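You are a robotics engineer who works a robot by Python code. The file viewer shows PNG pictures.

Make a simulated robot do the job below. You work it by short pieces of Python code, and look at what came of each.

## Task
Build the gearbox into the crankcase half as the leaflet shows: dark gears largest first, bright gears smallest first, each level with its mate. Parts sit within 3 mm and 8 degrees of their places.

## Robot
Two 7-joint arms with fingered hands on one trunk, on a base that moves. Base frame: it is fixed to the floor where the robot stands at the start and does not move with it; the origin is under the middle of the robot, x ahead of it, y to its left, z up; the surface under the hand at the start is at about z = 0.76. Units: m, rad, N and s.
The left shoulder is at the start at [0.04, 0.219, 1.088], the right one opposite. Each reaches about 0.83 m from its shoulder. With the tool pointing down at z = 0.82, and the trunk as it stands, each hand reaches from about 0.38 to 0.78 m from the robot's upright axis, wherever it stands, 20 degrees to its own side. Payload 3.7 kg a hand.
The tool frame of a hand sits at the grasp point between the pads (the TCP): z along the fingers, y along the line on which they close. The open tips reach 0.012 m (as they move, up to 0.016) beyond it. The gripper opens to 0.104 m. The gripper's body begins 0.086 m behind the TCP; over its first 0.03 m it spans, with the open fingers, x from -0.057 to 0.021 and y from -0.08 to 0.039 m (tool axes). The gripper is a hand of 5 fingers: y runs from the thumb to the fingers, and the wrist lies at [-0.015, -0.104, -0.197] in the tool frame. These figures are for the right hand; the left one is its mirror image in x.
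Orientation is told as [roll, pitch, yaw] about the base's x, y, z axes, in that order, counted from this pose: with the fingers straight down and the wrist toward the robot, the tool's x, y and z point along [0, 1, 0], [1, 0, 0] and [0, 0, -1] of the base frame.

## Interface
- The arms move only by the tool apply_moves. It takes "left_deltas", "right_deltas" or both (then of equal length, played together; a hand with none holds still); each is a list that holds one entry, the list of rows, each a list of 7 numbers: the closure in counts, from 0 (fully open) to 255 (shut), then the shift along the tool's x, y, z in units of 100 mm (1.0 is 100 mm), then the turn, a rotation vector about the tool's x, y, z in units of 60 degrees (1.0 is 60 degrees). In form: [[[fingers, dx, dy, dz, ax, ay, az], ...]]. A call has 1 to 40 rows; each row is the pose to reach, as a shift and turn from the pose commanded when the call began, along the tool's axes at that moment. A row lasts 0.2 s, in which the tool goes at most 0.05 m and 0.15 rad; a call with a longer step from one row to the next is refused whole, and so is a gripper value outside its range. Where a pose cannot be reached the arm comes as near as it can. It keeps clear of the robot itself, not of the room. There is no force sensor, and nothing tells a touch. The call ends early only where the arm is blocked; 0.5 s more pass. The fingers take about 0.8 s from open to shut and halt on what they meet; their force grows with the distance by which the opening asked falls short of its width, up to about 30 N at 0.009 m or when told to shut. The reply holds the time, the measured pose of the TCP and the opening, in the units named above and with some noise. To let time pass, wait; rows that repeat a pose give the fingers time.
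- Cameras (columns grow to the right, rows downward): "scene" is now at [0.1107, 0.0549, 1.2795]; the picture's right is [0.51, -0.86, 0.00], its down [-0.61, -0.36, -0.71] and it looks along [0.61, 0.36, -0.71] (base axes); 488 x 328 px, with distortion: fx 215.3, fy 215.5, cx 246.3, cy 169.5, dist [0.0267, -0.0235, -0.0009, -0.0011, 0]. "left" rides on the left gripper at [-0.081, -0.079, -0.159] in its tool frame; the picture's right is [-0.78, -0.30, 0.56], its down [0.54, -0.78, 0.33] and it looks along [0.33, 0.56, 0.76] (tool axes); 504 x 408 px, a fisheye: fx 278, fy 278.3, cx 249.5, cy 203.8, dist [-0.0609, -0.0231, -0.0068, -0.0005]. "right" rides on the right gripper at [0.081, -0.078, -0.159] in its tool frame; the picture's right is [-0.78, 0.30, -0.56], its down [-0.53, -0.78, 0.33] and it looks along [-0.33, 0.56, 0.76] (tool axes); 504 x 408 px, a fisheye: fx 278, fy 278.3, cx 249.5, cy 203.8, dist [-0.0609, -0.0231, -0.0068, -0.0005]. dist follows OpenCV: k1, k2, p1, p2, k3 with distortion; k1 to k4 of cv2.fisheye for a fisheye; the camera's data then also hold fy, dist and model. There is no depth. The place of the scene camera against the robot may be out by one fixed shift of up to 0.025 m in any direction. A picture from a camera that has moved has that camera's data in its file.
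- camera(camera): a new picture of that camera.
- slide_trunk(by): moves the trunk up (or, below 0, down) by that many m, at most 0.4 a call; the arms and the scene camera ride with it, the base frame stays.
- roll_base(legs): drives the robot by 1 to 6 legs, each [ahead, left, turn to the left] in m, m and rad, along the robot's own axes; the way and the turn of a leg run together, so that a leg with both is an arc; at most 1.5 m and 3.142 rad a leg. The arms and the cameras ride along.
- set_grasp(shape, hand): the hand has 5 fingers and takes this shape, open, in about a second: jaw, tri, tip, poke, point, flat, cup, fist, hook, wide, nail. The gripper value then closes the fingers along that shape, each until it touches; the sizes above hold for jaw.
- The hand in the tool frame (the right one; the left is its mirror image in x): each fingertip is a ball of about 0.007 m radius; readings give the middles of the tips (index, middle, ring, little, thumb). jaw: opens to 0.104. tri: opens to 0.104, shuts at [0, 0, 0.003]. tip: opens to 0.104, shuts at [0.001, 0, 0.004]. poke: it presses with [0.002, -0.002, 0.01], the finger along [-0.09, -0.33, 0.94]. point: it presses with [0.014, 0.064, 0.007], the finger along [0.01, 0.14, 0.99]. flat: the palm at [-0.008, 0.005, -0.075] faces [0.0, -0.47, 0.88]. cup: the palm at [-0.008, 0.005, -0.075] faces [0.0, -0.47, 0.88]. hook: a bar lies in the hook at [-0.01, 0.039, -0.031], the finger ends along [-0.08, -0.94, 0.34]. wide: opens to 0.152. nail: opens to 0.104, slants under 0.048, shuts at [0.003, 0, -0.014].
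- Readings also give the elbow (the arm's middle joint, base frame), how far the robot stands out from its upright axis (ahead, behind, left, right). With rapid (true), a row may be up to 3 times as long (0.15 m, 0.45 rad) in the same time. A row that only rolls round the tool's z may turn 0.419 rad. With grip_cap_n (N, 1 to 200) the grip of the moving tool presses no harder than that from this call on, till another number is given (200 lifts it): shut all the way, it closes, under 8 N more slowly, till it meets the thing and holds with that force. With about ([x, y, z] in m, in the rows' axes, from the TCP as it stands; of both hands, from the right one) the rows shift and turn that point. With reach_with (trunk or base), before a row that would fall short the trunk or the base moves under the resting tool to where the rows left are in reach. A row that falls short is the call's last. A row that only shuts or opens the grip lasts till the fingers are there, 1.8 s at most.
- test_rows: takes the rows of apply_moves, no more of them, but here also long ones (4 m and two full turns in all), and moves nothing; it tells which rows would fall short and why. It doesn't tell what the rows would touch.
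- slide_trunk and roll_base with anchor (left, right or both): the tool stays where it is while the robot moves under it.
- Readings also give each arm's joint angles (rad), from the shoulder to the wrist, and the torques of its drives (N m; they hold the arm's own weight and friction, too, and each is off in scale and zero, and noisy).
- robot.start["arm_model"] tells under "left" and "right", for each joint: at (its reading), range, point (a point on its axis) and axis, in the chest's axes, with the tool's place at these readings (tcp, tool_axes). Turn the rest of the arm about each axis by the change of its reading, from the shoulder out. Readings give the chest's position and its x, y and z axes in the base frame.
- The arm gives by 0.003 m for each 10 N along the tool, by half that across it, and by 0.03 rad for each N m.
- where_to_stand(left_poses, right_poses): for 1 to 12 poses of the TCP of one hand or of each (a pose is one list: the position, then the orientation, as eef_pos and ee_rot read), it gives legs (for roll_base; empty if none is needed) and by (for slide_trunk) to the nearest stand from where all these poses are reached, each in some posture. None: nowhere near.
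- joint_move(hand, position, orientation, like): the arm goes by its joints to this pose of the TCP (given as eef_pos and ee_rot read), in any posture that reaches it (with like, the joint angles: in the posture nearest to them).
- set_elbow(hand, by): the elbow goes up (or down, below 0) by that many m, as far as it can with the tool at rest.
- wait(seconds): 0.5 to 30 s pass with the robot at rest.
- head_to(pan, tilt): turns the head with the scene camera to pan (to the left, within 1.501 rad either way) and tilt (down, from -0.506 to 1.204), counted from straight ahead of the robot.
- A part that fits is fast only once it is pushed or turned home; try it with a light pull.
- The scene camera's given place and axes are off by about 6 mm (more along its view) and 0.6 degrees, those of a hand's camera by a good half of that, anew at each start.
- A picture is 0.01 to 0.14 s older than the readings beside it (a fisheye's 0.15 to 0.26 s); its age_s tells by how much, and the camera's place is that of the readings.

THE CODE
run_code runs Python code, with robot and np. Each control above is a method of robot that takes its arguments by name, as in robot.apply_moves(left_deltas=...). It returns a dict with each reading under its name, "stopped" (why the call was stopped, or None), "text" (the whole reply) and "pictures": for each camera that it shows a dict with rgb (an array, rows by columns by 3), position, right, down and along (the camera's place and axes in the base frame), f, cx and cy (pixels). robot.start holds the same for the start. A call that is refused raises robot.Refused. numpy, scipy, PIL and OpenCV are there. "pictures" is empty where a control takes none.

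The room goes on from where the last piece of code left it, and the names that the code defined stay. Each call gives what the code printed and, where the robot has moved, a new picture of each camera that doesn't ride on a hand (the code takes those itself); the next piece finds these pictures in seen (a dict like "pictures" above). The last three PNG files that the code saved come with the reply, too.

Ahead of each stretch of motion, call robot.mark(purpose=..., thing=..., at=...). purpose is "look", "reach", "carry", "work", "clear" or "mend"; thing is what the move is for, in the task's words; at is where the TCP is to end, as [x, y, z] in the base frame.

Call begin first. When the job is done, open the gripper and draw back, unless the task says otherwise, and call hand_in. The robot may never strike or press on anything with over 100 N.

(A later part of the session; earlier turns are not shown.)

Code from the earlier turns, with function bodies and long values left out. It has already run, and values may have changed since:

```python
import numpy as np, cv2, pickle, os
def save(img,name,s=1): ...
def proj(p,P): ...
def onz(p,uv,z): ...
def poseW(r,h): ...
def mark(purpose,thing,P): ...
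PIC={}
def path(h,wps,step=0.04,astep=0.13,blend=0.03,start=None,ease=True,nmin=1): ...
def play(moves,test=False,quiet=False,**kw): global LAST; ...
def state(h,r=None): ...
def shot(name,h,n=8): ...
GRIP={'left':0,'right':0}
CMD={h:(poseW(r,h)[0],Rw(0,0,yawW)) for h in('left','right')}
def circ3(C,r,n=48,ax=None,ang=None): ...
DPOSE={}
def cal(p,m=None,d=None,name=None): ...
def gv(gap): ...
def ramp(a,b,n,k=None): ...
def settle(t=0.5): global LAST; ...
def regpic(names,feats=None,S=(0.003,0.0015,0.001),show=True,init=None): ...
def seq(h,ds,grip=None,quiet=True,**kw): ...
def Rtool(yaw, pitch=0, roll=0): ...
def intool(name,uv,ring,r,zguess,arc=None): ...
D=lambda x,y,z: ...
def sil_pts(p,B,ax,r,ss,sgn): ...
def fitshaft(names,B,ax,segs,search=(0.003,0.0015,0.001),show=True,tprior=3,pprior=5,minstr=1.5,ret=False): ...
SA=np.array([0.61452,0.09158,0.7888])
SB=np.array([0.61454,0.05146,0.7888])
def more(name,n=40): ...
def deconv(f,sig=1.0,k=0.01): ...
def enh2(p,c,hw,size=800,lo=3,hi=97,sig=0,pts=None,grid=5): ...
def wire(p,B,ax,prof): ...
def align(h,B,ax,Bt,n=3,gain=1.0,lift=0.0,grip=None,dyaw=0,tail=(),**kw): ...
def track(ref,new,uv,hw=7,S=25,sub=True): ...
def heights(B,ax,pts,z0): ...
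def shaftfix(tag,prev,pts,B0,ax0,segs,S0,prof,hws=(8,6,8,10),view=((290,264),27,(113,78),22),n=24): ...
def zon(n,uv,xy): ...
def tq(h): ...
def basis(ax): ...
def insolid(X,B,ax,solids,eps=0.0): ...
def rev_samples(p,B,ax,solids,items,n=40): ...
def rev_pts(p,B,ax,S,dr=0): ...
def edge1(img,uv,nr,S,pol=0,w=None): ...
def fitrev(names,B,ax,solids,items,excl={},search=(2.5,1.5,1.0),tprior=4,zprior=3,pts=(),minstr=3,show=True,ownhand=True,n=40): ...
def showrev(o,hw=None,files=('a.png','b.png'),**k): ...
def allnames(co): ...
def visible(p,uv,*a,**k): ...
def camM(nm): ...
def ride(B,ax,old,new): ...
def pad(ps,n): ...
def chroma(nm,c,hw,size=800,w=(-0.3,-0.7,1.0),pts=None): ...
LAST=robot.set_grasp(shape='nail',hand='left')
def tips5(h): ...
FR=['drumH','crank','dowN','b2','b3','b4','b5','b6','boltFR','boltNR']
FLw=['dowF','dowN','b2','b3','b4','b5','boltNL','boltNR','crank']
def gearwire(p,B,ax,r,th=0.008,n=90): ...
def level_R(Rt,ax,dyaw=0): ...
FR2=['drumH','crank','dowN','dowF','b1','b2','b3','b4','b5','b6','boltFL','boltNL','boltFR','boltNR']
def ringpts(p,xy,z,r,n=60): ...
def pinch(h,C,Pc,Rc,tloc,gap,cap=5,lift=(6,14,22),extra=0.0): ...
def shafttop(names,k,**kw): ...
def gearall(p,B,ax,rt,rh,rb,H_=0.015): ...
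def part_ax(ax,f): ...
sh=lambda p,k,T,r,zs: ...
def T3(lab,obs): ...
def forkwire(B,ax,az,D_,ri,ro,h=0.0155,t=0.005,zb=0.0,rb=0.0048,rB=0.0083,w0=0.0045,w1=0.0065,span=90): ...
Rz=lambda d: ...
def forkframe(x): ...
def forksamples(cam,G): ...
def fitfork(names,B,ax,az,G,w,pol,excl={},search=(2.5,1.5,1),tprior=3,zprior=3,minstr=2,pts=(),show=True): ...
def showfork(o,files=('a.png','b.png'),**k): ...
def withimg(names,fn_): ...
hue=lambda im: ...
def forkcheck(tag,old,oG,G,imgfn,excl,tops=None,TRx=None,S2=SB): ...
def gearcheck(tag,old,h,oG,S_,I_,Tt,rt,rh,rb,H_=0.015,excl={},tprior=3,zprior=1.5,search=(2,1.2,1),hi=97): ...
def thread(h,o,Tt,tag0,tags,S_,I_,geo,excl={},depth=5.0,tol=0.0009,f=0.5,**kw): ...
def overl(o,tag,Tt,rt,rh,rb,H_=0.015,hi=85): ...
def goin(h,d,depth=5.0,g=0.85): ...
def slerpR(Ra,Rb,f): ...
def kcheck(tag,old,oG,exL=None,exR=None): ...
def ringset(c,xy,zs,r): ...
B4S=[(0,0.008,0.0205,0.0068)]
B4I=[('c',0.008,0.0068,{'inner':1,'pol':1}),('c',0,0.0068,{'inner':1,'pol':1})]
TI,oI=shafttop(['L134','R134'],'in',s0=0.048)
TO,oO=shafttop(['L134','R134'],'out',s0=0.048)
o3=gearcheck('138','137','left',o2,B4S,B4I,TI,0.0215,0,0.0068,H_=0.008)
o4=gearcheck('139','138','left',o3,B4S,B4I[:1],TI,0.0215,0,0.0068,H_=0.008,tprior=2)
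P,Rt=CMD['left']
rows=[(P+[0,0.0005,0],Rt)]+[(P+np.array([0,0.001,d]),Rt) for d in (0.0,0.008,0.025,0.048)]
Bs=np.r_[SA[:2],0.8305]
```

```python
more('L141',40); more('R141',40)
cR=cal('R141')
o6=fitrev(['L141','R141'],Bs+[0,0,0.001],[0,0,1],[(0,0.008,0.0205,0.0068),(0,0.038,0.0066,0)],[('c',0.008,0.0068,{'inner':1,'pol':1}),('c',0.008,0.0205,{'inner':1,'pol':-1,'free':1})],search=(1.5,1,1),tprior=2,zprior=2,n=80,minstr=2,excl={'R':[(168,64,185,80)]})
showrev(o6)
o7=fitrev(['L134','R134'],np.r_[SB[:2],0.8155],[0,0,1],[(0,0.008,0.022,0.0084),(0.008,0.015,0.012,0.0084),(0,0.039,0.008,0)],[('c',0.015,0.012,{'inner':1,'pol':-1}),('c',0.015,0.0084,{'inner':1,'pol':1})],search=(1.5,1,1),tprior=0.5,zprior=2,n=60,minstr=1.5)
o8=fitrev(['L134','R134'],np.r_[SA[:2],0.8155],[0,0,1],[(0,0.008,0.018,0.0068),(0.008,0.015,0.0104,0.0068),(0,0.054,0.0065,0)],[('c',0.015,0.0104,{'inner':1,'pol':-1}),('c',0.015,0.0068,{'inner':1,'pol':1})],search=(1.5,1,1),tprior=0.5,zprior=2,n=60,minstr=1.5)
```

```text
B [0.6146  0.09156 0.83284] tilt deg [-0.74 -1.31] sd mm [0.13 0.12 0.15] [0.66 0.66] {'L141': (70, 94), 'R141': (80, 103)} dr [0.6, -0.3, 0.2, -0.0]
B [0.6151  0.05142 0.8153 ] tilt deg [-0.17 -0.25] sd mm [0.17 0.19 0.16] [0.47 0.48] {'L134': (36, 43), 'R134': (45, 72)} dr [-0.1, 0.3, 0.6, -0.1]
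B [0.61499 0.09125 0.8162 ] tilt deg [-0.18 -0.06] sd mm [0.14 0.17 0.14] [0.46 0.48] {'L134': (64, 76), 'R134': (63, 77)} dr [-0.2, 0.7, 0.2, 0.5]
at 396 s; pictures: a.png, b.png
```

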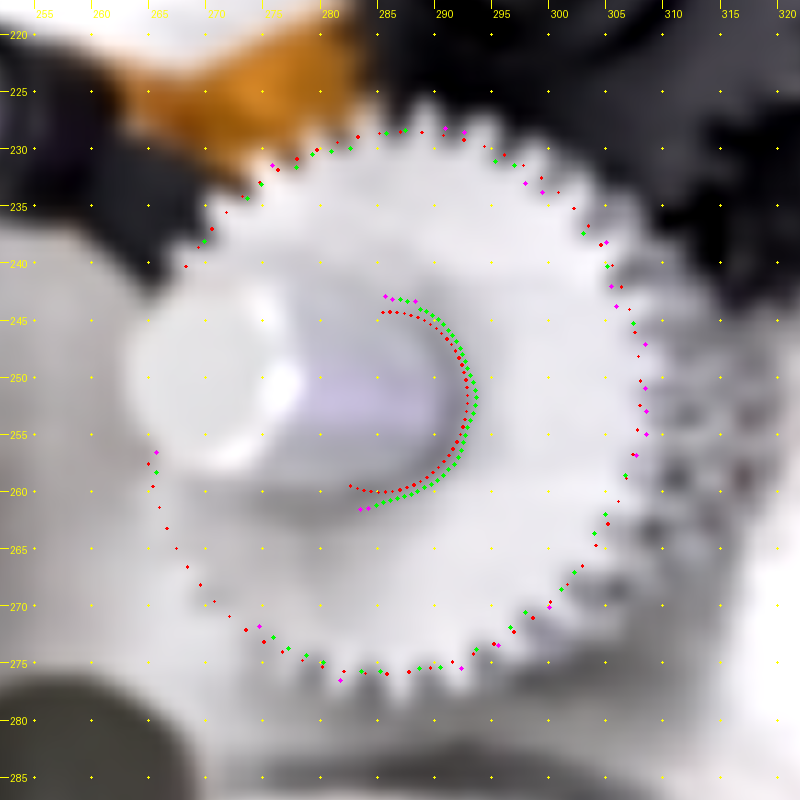

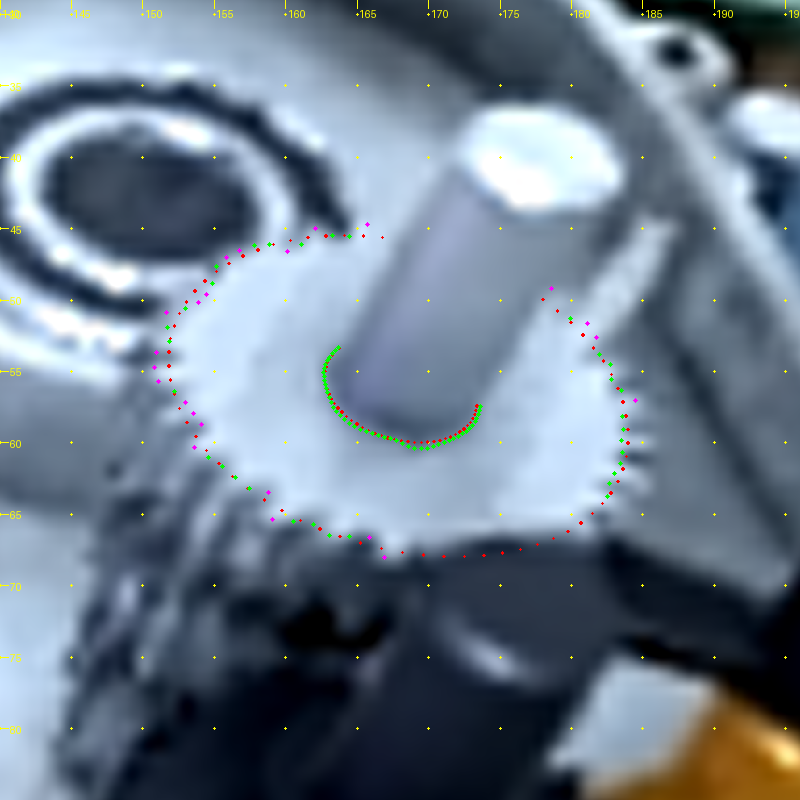

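```python
DL=np.array([0.657,0.508,0.775])
ims=[]
for nm in ('L127','L128','L135','L136'):
    p=cal(nm); c_=np.round(proj(p,DL)[0]); print(nm,c_)
    pts=np.vstack([proj(p,circ3(np.r_[DL[:2],z],0.0045,20)) for z in (0.7672,0.7852)])
    ims.append(enh2(PIC[nm],tuple(c_),20,size=500,pts=pts,lo=0.5,hi=99.5))
save(np.vstack([np.hstack(ims[:2]),np.hstack(ims[2:])]),'a.png')
```

```text
L127 [198. 139.]
L128 [199. 140.]
L135 [206. 195.]
L136 [209. 197.]
at 396 s; pictures: a.png
```

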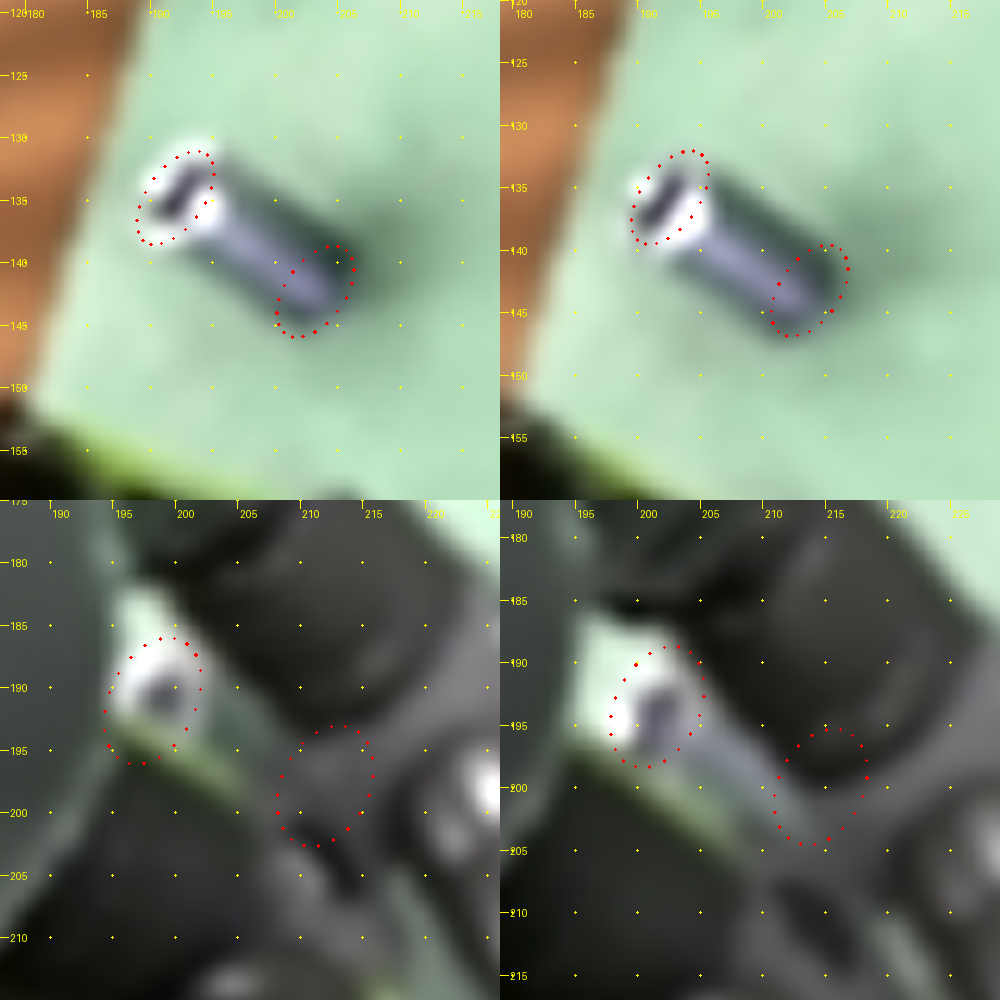

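```python
RtL=Rtool(-10,2); CL=np.array([0.657,0.508,0.7852]); tlD=np.array([-2.3,-1.0,-17.0])
PgL=CL-RtL@(tlD*1e-3); PhL=np.r_[PgL[:2],0.784]
P0,R0=CMD['left']
psL=path('left',[(np.array([0.625,0.17,0.892]),slerpR(R0,RtL,0.25)),(np.r_[PhL[:2]+[-0.002,-0.03],0.835],RtL),(PhL,RtL)])
RtR=Rtool(8,2); CR=np.array([0.714,-0.273,0.7757]); PgR=CR-RtR@(np.array([1.0,-0.6,-15.3])*1e-3); PhR=np.r_[PgR[:2],0.775]
P0,R0=CMD['right']
psR=path('right',[(np.r_[PhR[:2]+[-0.012,0.015],0.83],RtR),(PhR,RtR)],nmin=len(psL)-3)
n=max(len(psL),len(psR)); print(len(psL),len(psR))
psL=pad(psL,n); psR=pad(psR,n)
gL=ramp(GRIP['left'],gv(0.022),n,8); gR=[gv(0.046)]*n
r=play({'left':(psL,gL),'right':(psR,gR)},test=True)
dowF=np.array([0.6995,0.1135,0.807]); dowN=np.array([0.5536,0.1216,0.807])
for h,Pb,yaws in (('left',dowN,(20,35)),('left',dowF,(-70,)),('right',dowF,(75,90)),('right',dowN,(90,))):
    for y in yaws:
        print('==',h,np.round(Pb,3),y)
        play({h:([(Pb+[0,0,0.08],Rtool(y,2)),(Pb+[0,0,-0.006],Rtool(y,2))],None)},test=True)
```

```text
14 13
every row is in reach
left fingertips at the last pose, as now bent (base frame): [[0.413, 0.747, 0.796], [0.378, 0.748, 0.831], [0.372, 0.763, 0.839], [0.368, 0.773, 0.846], [0.354, 0.731, 0.799]]
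right fingertips at the last pose, as now bent (base frame): [[0.789, 0.068, 0.788], [0.766, 0.041, 0.823], [0.773, 0.026, 0.831], [0.778, 0.016, 0.837], [0.738, 0.033, 0.79]]
== left [0.554 0.122 0.807] 20
every row is in reach
left fingertips at the last pose, as now bent (base frame): [[0.474, 0.365, 0.813], [0.443, 0.348, 0.848], [0.43, 0.357, 0.856], [0.422, 0.365, 0.863], [0.43, 0.321, 0.816]]
== left [0.554 0.122 0.807] 35
every row is in reach
left fingertips at the last pose, as now bent (base frame): [[0.468, 0.37, 0.813], [0.442, 0.346, 0.848], [0.427, 0.351, 0.856], [0.417, 0.356, 0.863], [0.437, 0.316, 0.816]]
== left [0.7   0.114 0.807] -70
every row is in reach
left fingertips at the last pose, as now bent (base frame): [[0.608, 0.374, 0.813], [0.592, 0.405, 0.848], [0.601, 0.418, 0.856], [0.608, 0.427, 0.863], [0.565, 0.418, 0.816]]
== right [0.7   0.114 0.807] 75
every row is in reach
right fingertips at the last pose, as now bent (base frame): [[0.581, 0.426, 0.813], [0.597, 0.395, 0.848], [0.613, 0.395, 0.856], [0.624, 0.396, 0.862], [0.593, 0.365, 0.815]]
== right [0.7   0.114 0.807] 90
every row is in reach
right fingertips at the last pose, as now bent (base frame): [[0.574, 0.423, 0.813], [0.597, 0.397, 0.848], [0.612, 0.401, 0.856], [0.623, 0.405, 0.862], [0.6, 0.368, 0.815]]
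== right [0.554 0.122 0.807] 90
every row is in reach
right fingertips at the last pose, as now bent (base frame): [[0.438, 0.37, 0.813], [0.461, 0.343, 0.848], [0.477, 0.347, 0.856], [0.487, 0.351, 0.862], [0.465, 0.314, 0.815]]
at 396 s; pictures: scene
```

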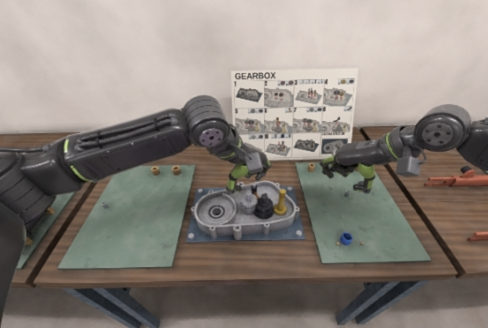

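```python
mark('reach','smallest dark gear (right hand) and a dowel (left hand)',PgR)
play({'left':(psL,gL),'right':(psR,gR)},quiet=True); settle(); state('left'); state('right')
shot('L142','left',24); shot('R142','right',24); DPOSE['L142']=np.zeros(6); DPOSE['R142']=np.zeros(6)
PcL,RcL=poseW(LAST,'left'); PcR,RcR=poseW(LAST,'right')
p=cal('L142'); c_=np.round(proj(p,CL)[0])
save(enh2(PIC['L142'],tuple(c_),44,pts=np.vstack([proj(p,circ3(np.r_[DL[:2],z],0.0045,24)) for z in (0.7672,0.7852)])),'a.png')
p=cal('R142'); c_=np.round(proj(p,CR)[0])
save(enh2(PIC['R142'],tuple(c_),54,pts=gearall(p,np.r_[CR[:2],0.7677],np.array([0,0,1.]),0.0205,0,0.0084,0.008)),'b.png')
```

```text
left t 400.9 P [0.6579 0.5094 0.7855] rpy [ -0.1   2.2 -10.1] err mm [ 0.1 -0.8  1.5] deg [-0.07  0.25 -0.07] gap 0.0224 q [1.161, 1.265, -1.388, 1.527, 1.379, -0.75, 0.136]
right t 400.9 P [ 0.7113 -0.2762  0.7744] rpy [-0.3  2.1  8.1] err mm [-2.9 -2.3 -0.6] deg [-0.3   0.08  0.1 ] gap 0.0465 q [1.295, 1.014, -1.539, 1.408, 1.239, -0.764, 0.367]
at 401 s; pictures: scene, a.png, b.png
```

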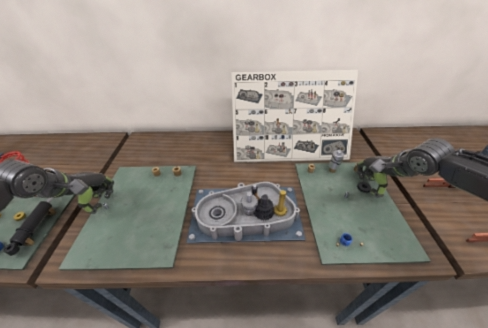

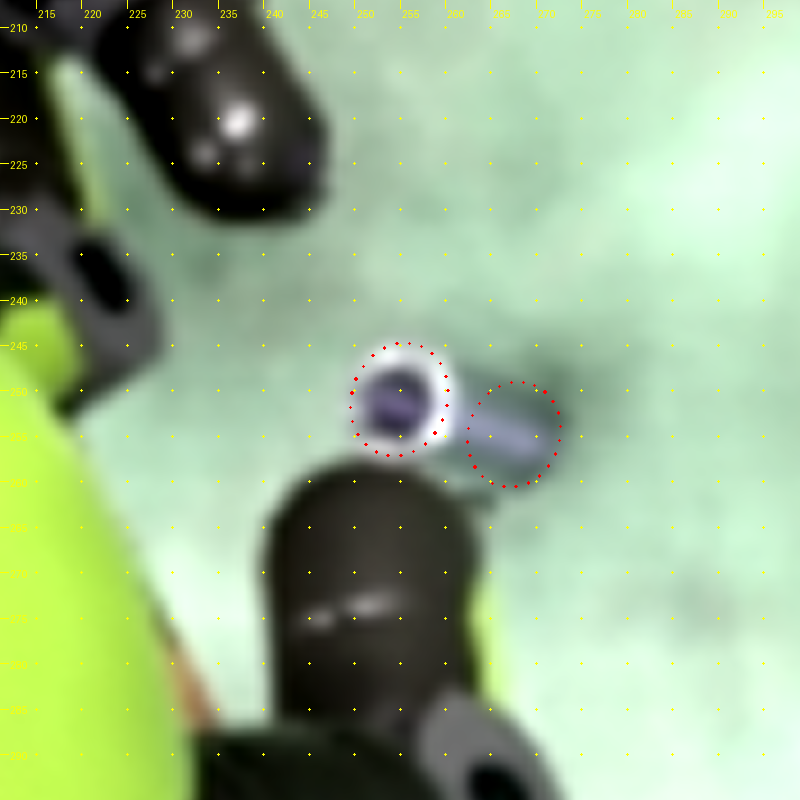

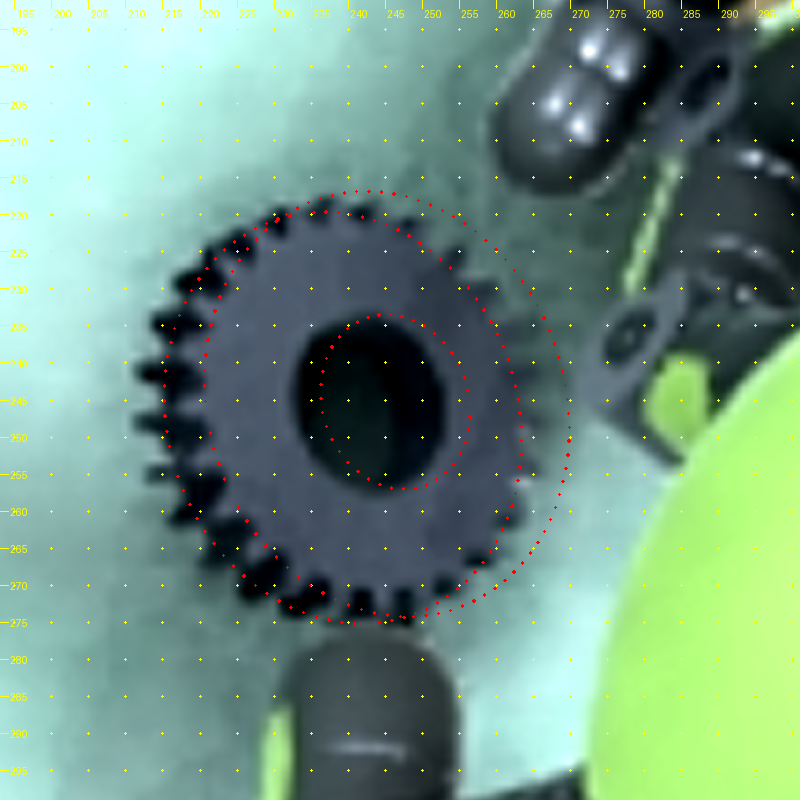

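```python
D4S=[(0,0.008,0.019,0.0084)]
D4I=[('c',0.008,0.0084,{'inner':1,'pol':1})]
p=cal('R142'); T0=onz(p,(242.7,245.8),0.7757)
od=fitrev(['R142'],T0-[0,0,0.008],[0,0,1],D4S,D4I,search=(2,1,1),tprior=0.1,zprior=0.1,n=60)
XR=od['B']+[0,0,0.008]
XL=onz(cal('L142'),(254.7,251.2),0.7852); print(XL,XR)
def pinch2(specs,cap=5):
    mv={}
    for h,C,Pc,Rc,tloc,gap in specs:
        P,Rt=CMD[h]; Gf=C-Rc@(np.array(tloc)*1e-3)+(P-Pc)*[0.7,0.7,0.5]
        assert np.linalg.norm(Gf[:2]-P[:2])<0.008, Gf
        print(h,np.round((Gf-P)*1e3,1))
        rows=[(Gf+np.array([0,0,d]),Rt) for d in (0.010,0.005,0.001,0,0)]
        mv[h]=(rows,[gv(gap)]*4+[255])
    play(mv,quiet=True,grip_cap_n=cap)
    for h in mv: state(h)
pinch2([('left',XL,PcL,RcL,tlD,0.022),('right',XR,PcR,RcR,(1.0,-0.6,-15.3),0.046)])
mark('carry','smallest dark gear',[SB[0],SB[1],0.835])
play({h:([(CMD[h][0]+[0,0,d],CMD[h][1]) for d in (0.005,0.013,0.022)],None) for h in ('left','right')},quiet=True); settle(); state('left'); state('right')
shot('L143','left',24); shot('R143','right',24); DPOSE['L143']=np.zeros(6); DPOSE['R143']=np.zeros(6)
PL1,RL1=poseW(LAST,'left'); PR1,RR1=poseW(LAST,'right')
p=cal('L143'); Tp=PL1+RL1@tlD*1e-3; c_=np.round(proj(p,Tp)[0])
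save(enh2(PIC['L143'],tuple(c_),34,pts=np.vstack([proj(p,circ3(Tp-[0,0,z],0.0045,24)) for z in (0,0.018)])),'a.png')
p=cal('R143'); Bp=PR1+RR1@np.array([1,-0.6,-7.3])*1e-3; c_=np.round(proj(p,Bp)[0])
save(enh2(PIC['R143'],tuple(c_),54,pts=gearall(p,Bp,np.array([0,0,1.]),0.0205,0,0.0084,0.008)),'b.png')
```

```text
B [ 0.71201 -0.27081  0.7677 ] tilt deg [-0.01 -0.  ] sd mm [0.08 0.08 0.1 ] [0.1 0.1] {'R142': (60, 60)} dr [-0.0]
[0.65692243 0.5082215  0.7852    ] [ 0.71200991 -0.2708147   0.77569998]
left [ -0.2   0.7 -16.6]
right [  0.    3.7 -14.3]
left t 403.4 P [0.6579 0.5113 0.767 ] rpy [ -0.2   2.  -10.1] err mm [ 0.3  0.4 -0.4] deg [-0.17  0.04 -0.13] gap 0.0051 q [1.127, 1.251, -1.396, 1.501, 1.374, -0.709, 0.129]
right t 403.4 P [ 0.7118 -0.2723  0.7617] rpy [-0.3  2.1  8.1] err mm [-2.4 -2.   1. ] deg [-0.3   0.08  0.1 ] gap 0.0315 q [1.269, 0.998, -1.541, 1.395, 1.22, -0.74, 0.38]
left t 405.5 P [0.6574 0.5104 0.7877] rpy [ -0.1   2.2 -10.1] err mm [-0.2 -0.5 -1.7] deg [-0.08  0.19 -0.13] gap 0.0051 q [1.157, 1.269, -1.374, 1.527, 1.382, -0.761, 0.129]
right t 405.5 P [ 0.7131 -0.2712  0.7819] rpy [-0.3  2.1  8.1] err mm [-1.1 -0.9 -0.8] deg [-0.3   0.08  0.1 ] gap 0.0308 q [1.3, 1.012, -1.524, 1.426, 1.229, -0.789, 0.38]
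at 406 s; pictures: scene, a.png, b.png
```

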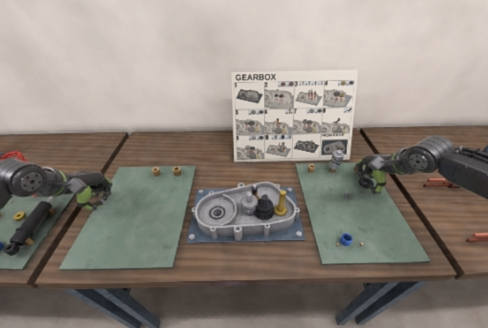

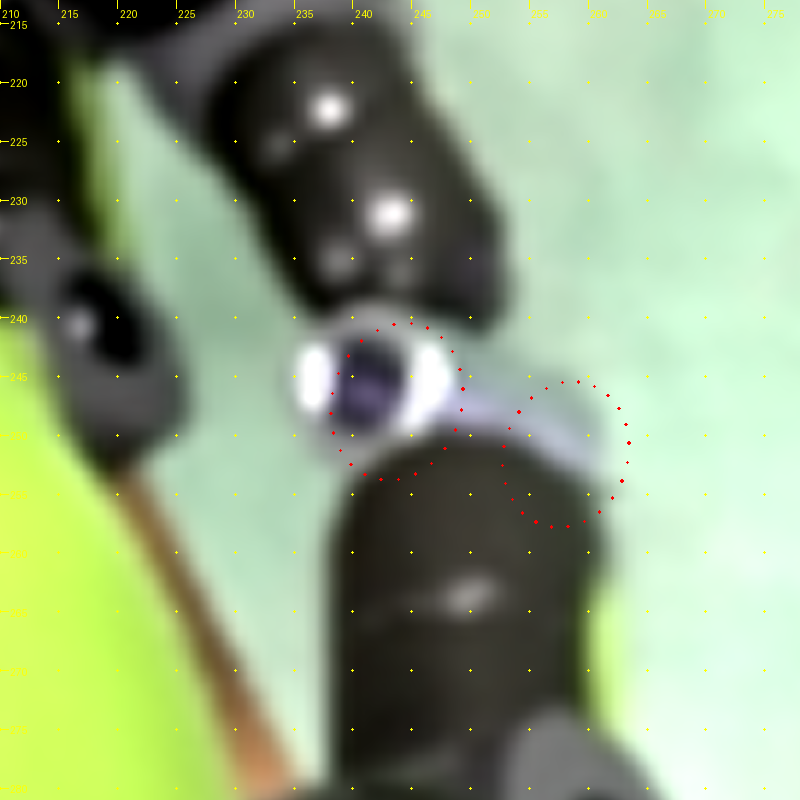

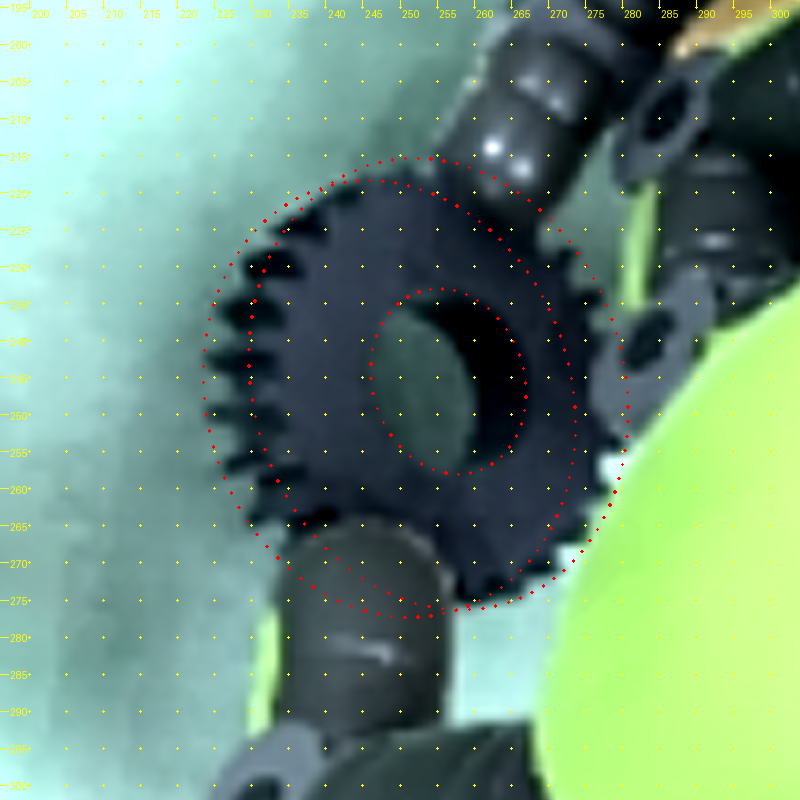

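```python
more('R143',40)
D4I=[('c',0.008,0.0084,{'inner':1}),('c',0,0.0084,{'inner':1,'pol':-1})]
od1=fitrev(['R143'],Bp,[0,0,1],D4S,D4I,search=(2,1,1),tprior=5,zprior=1.0,n=60,minstr=1.5)
loc=(od1['B']-PR1)@RR1; print(loc*1e3)
Rt=level_R(CMD['right'][1],part_ax(od1['ax'],0.6),dyaw=0)
Bt=np.r_[SB[:2],0.863]; Pt=Bt-Rt@loc; print(Pt)
P0,R0=CMD['right']
psR=path('right',[(np.array([0.70,-0.245,0.86]),R0),(np.array([0.63,-0.04,0.895]),Rt),(Pt+[0,-0.003,0.03],Rt),(Pt,Rt)],step=0.035)
P0,R0=CMD['left']; RwL=Rtool(-55); PwL=np.array([0.615,0.265,0.885])
psL=path('left',[(np.array([0.65,0.47,0.85]),slerpR(R0,RwL,0.25)),(PwL,RwL)],step=0.03)
n=max(len(psL),len(psR)); print(len(psL),len(psR))
play({'left':(pad(psL,n),None),'right':(pad(psR,n),None)},quiet=True); settle(); state('left'); state('right')
D4J=[('c',0,0.0084,{'inner':1,'pol':-1,'pics':'R'}),('c',0.008,0.0084,{'inner':1}),('c',0.008,0.019,{'pol':1,'free':1}),('c',0,0.019,{'pol':1,'free':1})]
od2=gearcheck('144','143','right',od1,D4S,D4J,TO,0.0205,0,0.0084,H_=0.008,hi=80)
```

```text
B [ 0.71269 -0.27064  0.78915] tilt deg [-0.31 -0.12] sd mm [0.57 0.46 0.97] [0.75 0.74] {'R143': (63, 77)} dr [-0.0, -0.3]
[ 0.59990187 -0.59454441 -7.23930801]
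[0.61493808 0.05090448 0.8557437 ]
12 15
left t 409.9 P [0.615  0.2668 0.8839] rpy [ -0.5   0.1 -55.1] err mm [ 0.   1.8 -1.1] deg [-0.22  0.41 -0.11] gap 0.0052 q [1.36, 1.028, -1.328, 1.868, 1.58, -1.021, -0.15]
right t 409.9 P [0.6154 0.0494 0.8567] rpy [0.2 2.5 8. ] err mm [ 0.4 -1.5  1. ] deg [ 0.18  0.3  -0.03] gap 0.0299 q [1.47, 0.482, -1.566, 1.918, 0.885, -1.403, 1.342]
ride [ 0.33 -1.8   7.99] [ 0.06 -0.31]
B [0.61477 0.05034 0.8617 ] tilt deg [-0.13 -0.88] sd mm [0.13 0.12 0.17] [0.5  0.45] {'L144': (85, 104), 'R144': (89, 112)} dr [-0.0, -0.6, -0.8, 0.8, -0.1, 0.0, 0.9, 0.7]
fit [ 0.28 -1.2   7.24]
at 410 s; pictures: scene, a.png, b.png
```

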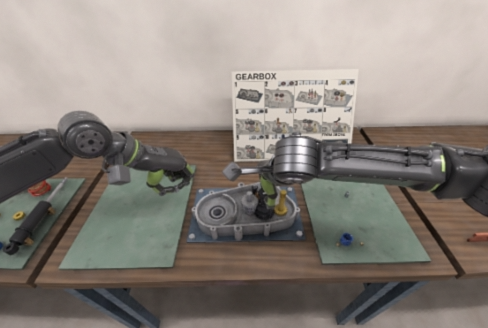

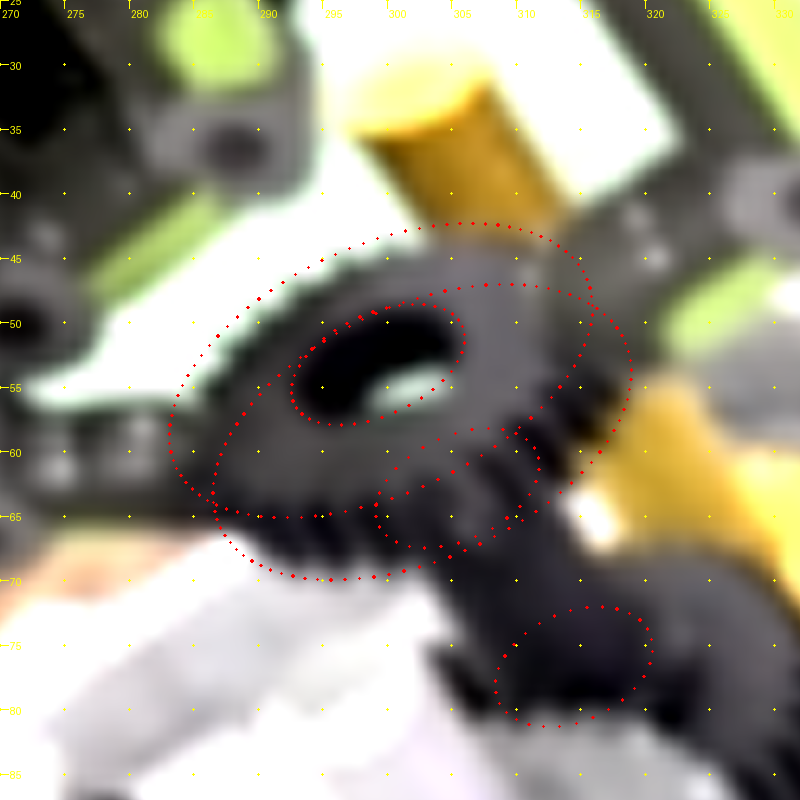

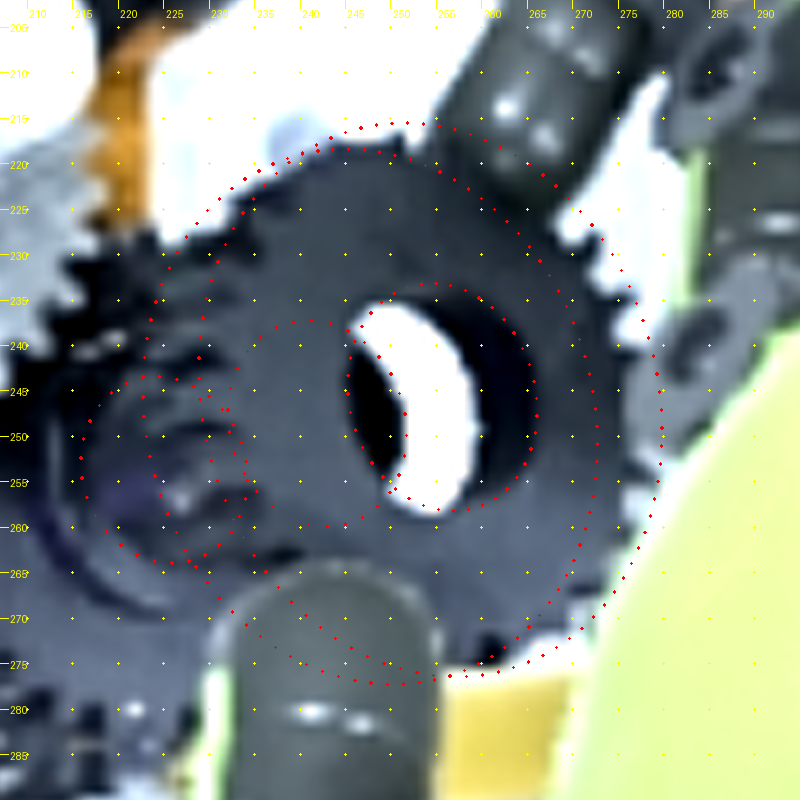

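```python
align('right',od2['B'],part_ax(od2['ax'],0.5),TO+[0,0,0.0022],n=2)
od3=gearcheck('145','144','right',od2,D4S,D4J,TO,0.0200,0,0.0084,H_=0.008,hi=80)
```

```text
right t 411.1 P [0.614  0.0508 0.8515] rpy [-0.4  2.5  7.9] err mm [-0.6 -1.2  0.8] deg [ 0.04  0.21 -0.07] gap 0.0299 q [1.464, 0.473, -1.573, 1.915, 0.874, -1.408, 1.346]
ride [-0.81  0.07  2.55] [-0.04 -0.35]
B [0.61386 0.05151 0.85667] tilt deg [ 0.15 -1.48] sd mm [0.13 0.12 0.17] [0.45 0.41] {'L145': (95, 104), 'R145': (95, 119)} dr [-0.0, -0.5, -0.5, 0.9, 0.3, 0.1, 1.0, 0.9]
fit [-0.62 -0.03  2.2 ]
at 411 s; pictures: scene, a.png, b.png
```

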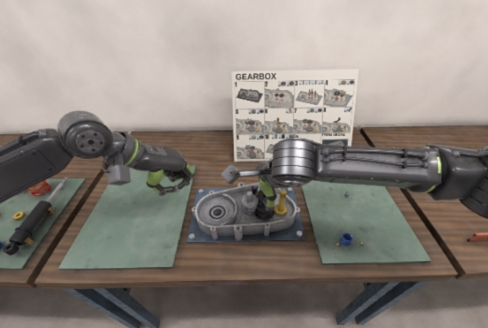

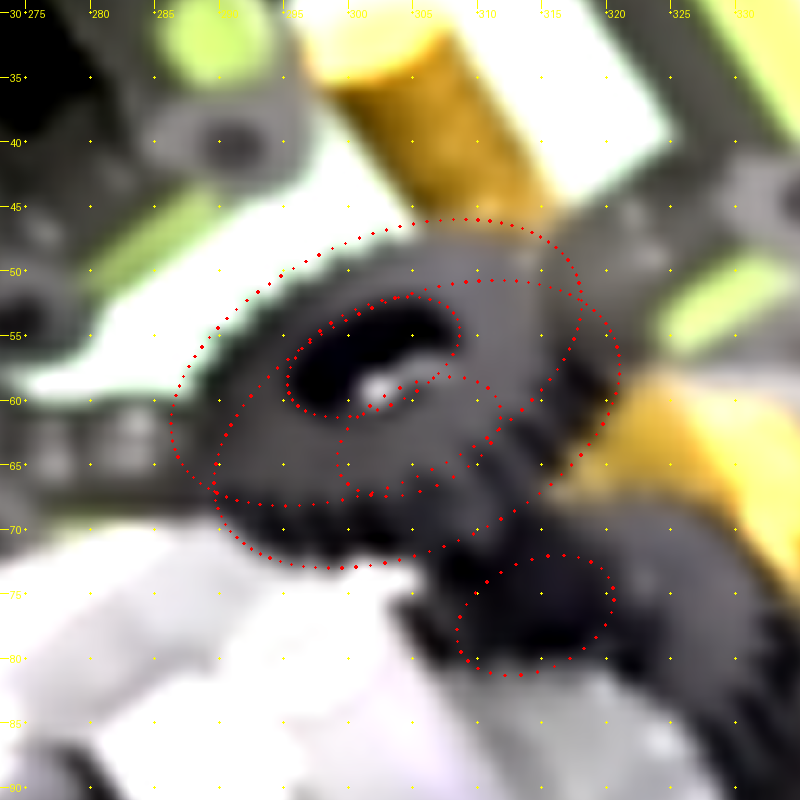

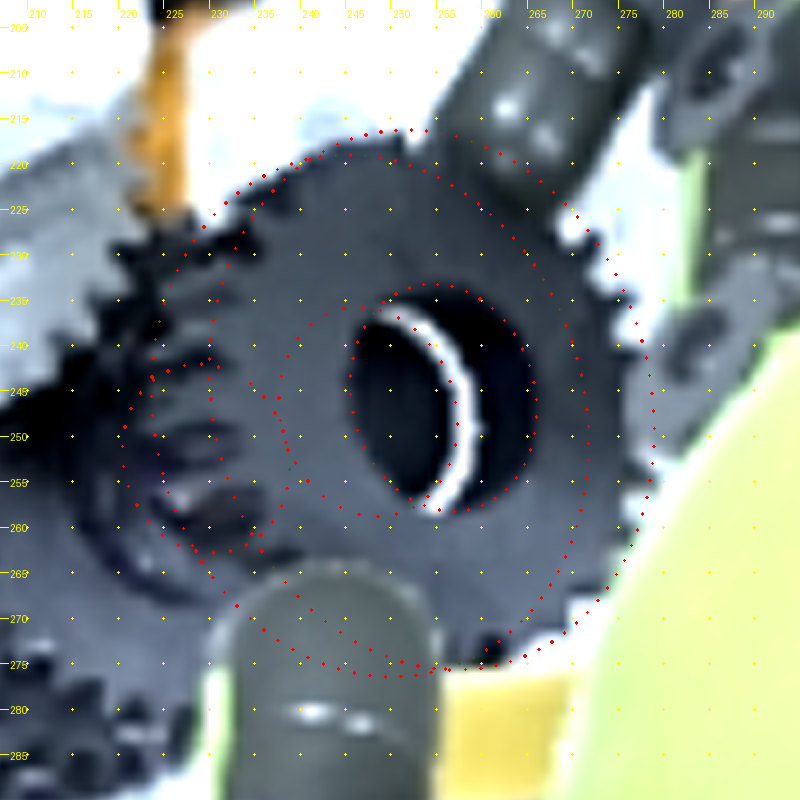

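```python
goin('right',np.array([-0.35,-0.15,2.2]),depth=5.5,g=0.85)
od4=gearcheck('146','145','right',od3,D4S,D4J[1:],TO,0.0200,0,0.0084,H_=0.008,hi=80)
```

```text
{'right_joint torques': [15.9, 0.3, 6.8, 0.7, -0.7, 0.2, -0.1]}
right t 412.9 P [0.6144 0.052  0.8432] rpy [-0.3  2.5  7.9] err mm [-0.6 -0.2  0.2] deg [ 0.15  0.22 -0.07] gap 0.0298 q [1.449, 0.468, -1.58, 1.904, 0.857, -1.398, 1.347]
{'right_joint torques': [15.9, 0.1, 7.4, 1.2, -0.8, 0.2, -0.1]}
ride [ 0.55  1.18 -5.48] [ 0.17 -1.43]
B [0.61515 0.05187 0.84887] tilt deg [-1.76  1.36] sd mm [0.17 0.19 0.25] [0.63 0.66] {'L146': (66, 76), 'R146': (74, 90)} dr [0.4, -0.5, 0.7, 0.2, 1.0, 1.2]
fit [ 0.67  0.33 -5.59]
at 413 s; pictures: scene, a.png, b.png
```

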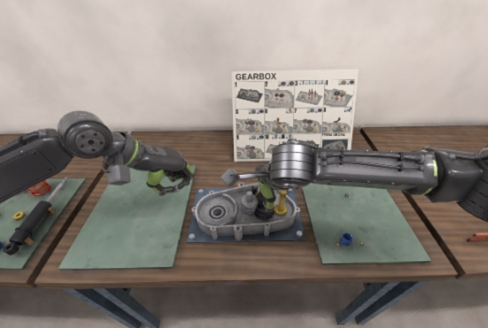

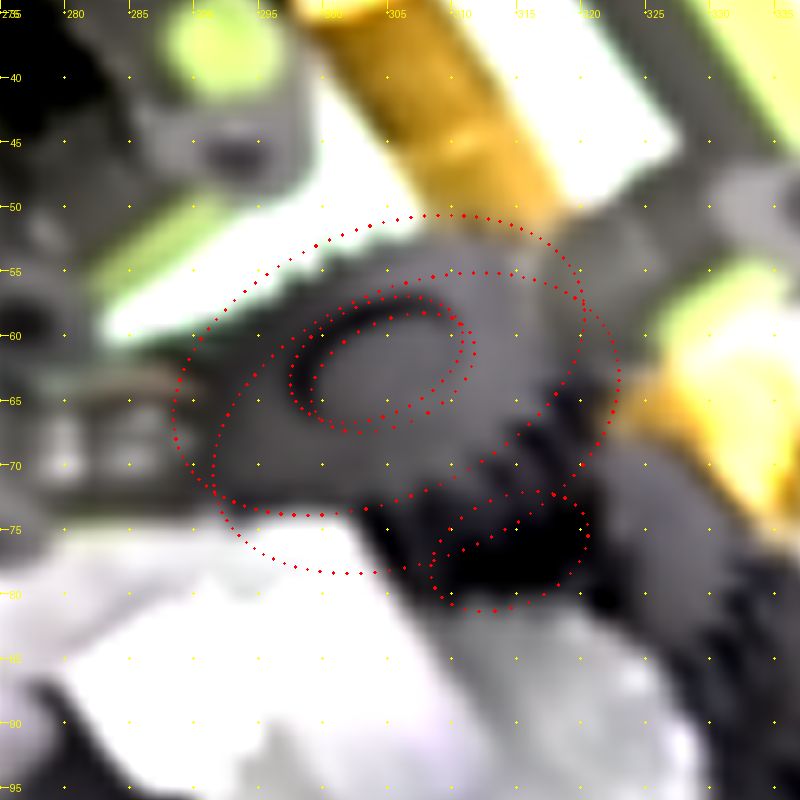

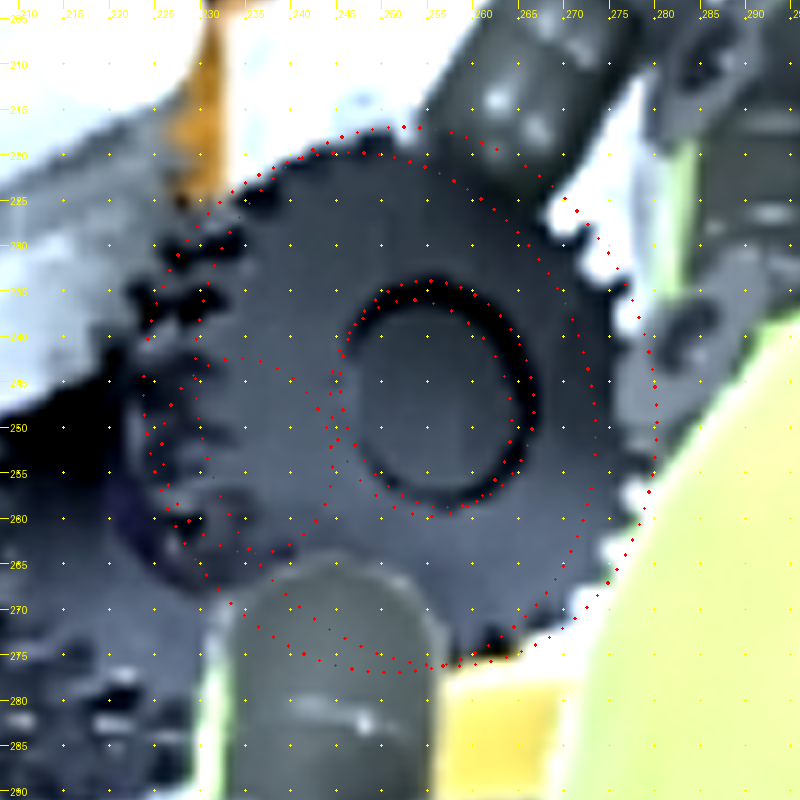

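```python
P,Rt=CMD['right']
play({'right':([(P+[-0.0003,-0.0003,-0.0035],Rt),(P+[-0.0004,-0.0004,-0.007],Rt)],None)},quiet=True); state('right'); print(tq('right'))
P,Rt=CMD['right']
mark('clear','smallest dark gear',P+[0,0,0.05])
rows=[(P,Rt)]+[(P+np.array([0,0,d]),Rt) for d in (0.0,0.008,0.025,0.05)]
play({'right':(rows,[gv(0.045)]*5)},quiet=True); settle(); state('right')
shot('L147','left',40); shot('R147','right',40)
regpic(['L147'],feats=FLw,show=False); regpic(['R147'],feats=FR2,show=False)
for nm,fn_ in (('L147','a.png'),('R147','b.png')):
    p=cal(nm); g_=np.vstack([gearall(p,np.r_[SB[:2],0.8325],np.array([0,0,1.]),0.0200,0,0.0084,0.008),gearall(p,np.r_[SA[:2],0.8325],np.array([0,0,1.]),0.0215,0,0.0068,0.008)]); c_=np.round((g_.min(0)+g_.max(0))/2)
    save(enh2(PIC[nm],tuple(c_),int((g_.max(0)-g_.min(0)).max()/2+10),pts=g_,hi=85),fn_)
```

```text
right t 413.5 P [0.6151 0.052  0.8364] rpy [-0.6  2.6  8.1] err mm [0.6 0.2 0.4] deg [-0.14  0.24  0.11] gap 0.0298 q [1.435, 0.468, -1.588, 1.902, 0.84, -1.389, 1.353]
{'right_joint torques': [15.6, 0.3, 7.0, 1.4, -0.9, 0.3, -0.0]}
right t 416.1 P [0.6131 0.0506 0.8867] rpy [-0.5  2.5  8. ] err mm [-1.5 -1.2  0.7] deg [-0.01  0.14  0.05] gap 0.0436 q [1.531, 0.475, -1.531, 1.923, 0.96, -1.452, 1.323]
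at 416 s; pictures: scene, a.png, b.png
```

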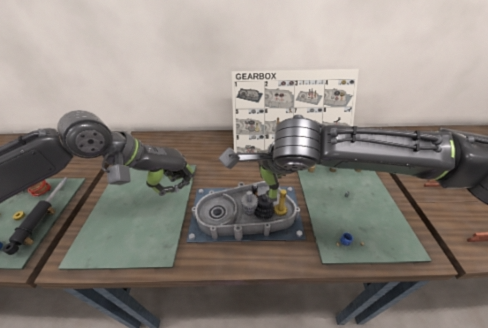

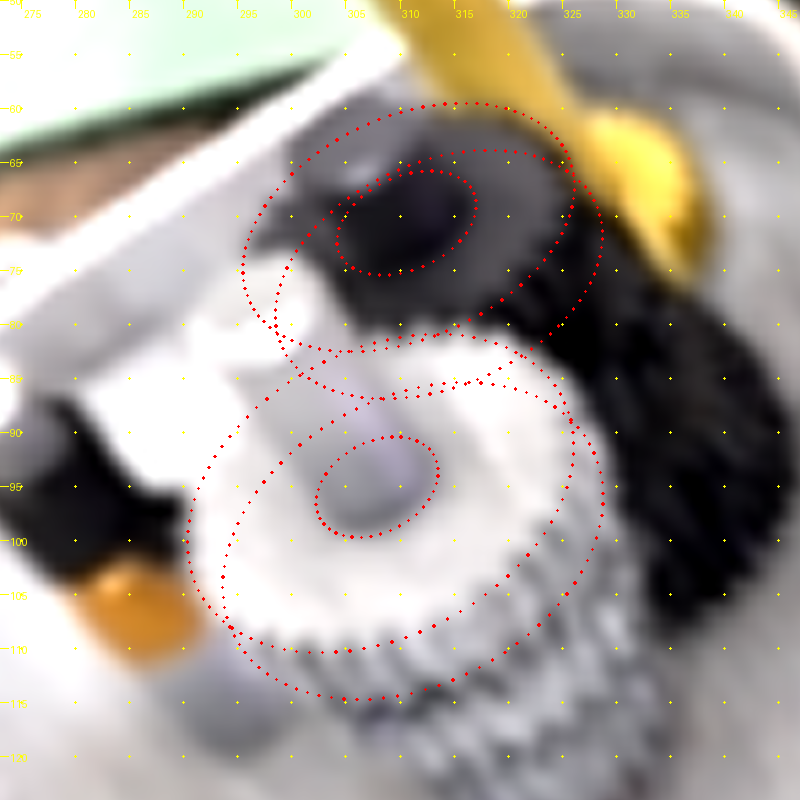

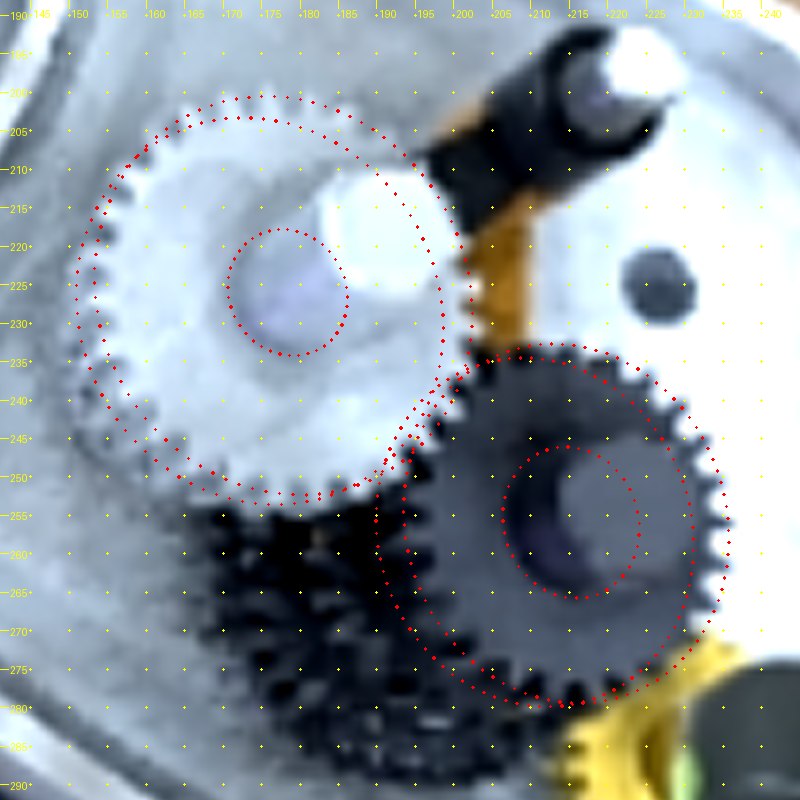

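```python
ob4=fitrev(['L147','R147'],np.r_[SA[:2],0.8325],[0,0,1],[(0,0.008,0.0205,0.0068),(0,0.036,0.0066,0)],[('c',0.008,0.0068,{'inner':1,'pol':1}),('c',0.008,0.0205,{'inner':1,'pol':-1,'free':1})],search=(1.5,1,1),tprior=2,zprior=2,n=80,minstr=2)
od5=fitrev(['L147','R147'],np.r_[SB[:2],0.8325],[0,0,1],[(0,0.008,0.018,0.0084),(0,0.022,0.008,0)],[('c',0.008,0.0084,{'inner':1,'pol':1}),('c',0.008,0.018,{'inner':1,'free':1})],search=(1.5,1,1),tprior=2,zprior=2,n=80,minstr=1.5)
save(np.clip(PIC['R143']['rgbf'],0,255).astype(np.uint8),'a.png',2)
cands=[]
for nm in PIC:
    if nm[0]!='R' or nm.endswith('h'): continue
    try: p=cal(nm)
    except Exception as e: continue
    for lab,X in (('dowel',[0.681,-0.205,0.776]),('spring',[0.535,-0.15,0.778]),('drum',[0.795,-0.2,0.815])):
        uv=proj(p,np.array(X))[0]; d=np.linalg.norm(p['position']-X)
        if 20<uv[0]<300 and 20<uv[1]<390 and (np.array(X)-p['position'])@p['along']>0.05: cands.append((lab,round(d,3),nm,np.round(uv).tolist()))
for lab in ('dowel','spring','drum'):
    print(lab,sorted([c[1:] for c in cands if c[0]==lab])[:14])
```

```text
B [0.61427 0.09149 0.83323] tilt deg [-0.06 -0.34] sd mm [0.12 0.1  0.16] [0.56 0.52] {'L147': (96, 110), 'R147': (74, 100)} dr [0.4, 1.1, 0.4, -0.5]
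B [0.61482 0.05141 0.83244] tilt deg [ 0.75 -0.92] sd mm [0.12 0.14 0.2 ] [0.52 0.59] {'L147': (74, 97), 'R147': (81, 95)} dr [0.1, 1.5, 0.2, -0.2]
dowel [(np.float64(0.168), 'R142', [141.0, 217.0]), (np.float64(0.176), 'R143', [142.0, 226.0]), (np.float64(0.197), 'R120', [238.0, 359.0]), (np.float64(0.198), 'R121', [244.0, 360.0]), (np.float64(0.226), 'R90', [247.0, 153.0]), (np.float64(0.231), 'R91', [245.0, 156.0]), (np.float64(0.232), 'R64', [94.0, 358.0]), (np.float64(0.234), 'R63', [95.0, 358.0]), (np.float64(0.254), 'R69', [65.0, 206.0]), (np.float64(0.254), 'R70', [63.0, 208.0]), (np.float64(0.278), 'R97', [260.0, 109.0]), (np.float64(0.278), 'R98', [261.0, 107.0]), (np.float64(0.278), 'R99', [261.0, 106.0]), (np.float64(0.287), 'R10', [167.0, 353.0])]
spring [(np.float64(0.155), 'R83', [133.0, 239.0]), (np.float64(0.159), 'R82', [136.0, 237.0]), (np.float64(0.167), 'R84', [135.0, 240.0]), (np.float64(0.167), 'R85', [135.0, 240.0]), (np.float64(0.177), 'R81', [131.0, 237.0]), (np.float64(0.181), 'R121', [31.0, 368.0]), (np.float64(0.184), 'R120', [27.0, 365.0]), (np.float64(0.185), 'R90', [47.0, 146.0]), (np.float64(0.19), 'R91', [50.0, 150.0]), (np.float64(0.191), 'R98', [108.0, 146.0]), (np.float64(0.191), 'R99', [108.0, 146.0]), (np.float64(0.193), 'R97', [106.0, 149.0]), (np.float64(0.245), 'R75', [121.0, 261.0]), (np.float64(0.245), 'R76', [120.0, 260.0])]
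drum [(np.float64(0.208), 'R142', [252.0, 85.0]), (np.float64(0.212), 'R143', [248.0, 95.0]), (np.float64(0.223), 'R64', [240.0, 348.0]), (np.float64(0.225), 'R63', [239.0, 347.0]), (np.float64(0.239), 'R3b', [84.0, 324.0]), (np.float64(0.24), 'R3', [89.0, 327.0]), (np.float64(0.246), 'R70', [186.0, 167.0]), (np.float64(0.248), 'R69', [188.0, 166.0]), (np.float64(0.304), 'R10', [280.0, 334.0]), (np.float64(0.304), 'R11', [280.0, 334.0]), (np.float64(0.304), 'R12', [280.0, 334.0]), (np.float64(0.304), 'R13', [280.0, 334.0]), (np.float64(0.304), 'R14', [280.0, 334.0]), (np.float64(0.304), 'R15', [280.0, 334.0])]
at 416 s; pictures: a.png
```

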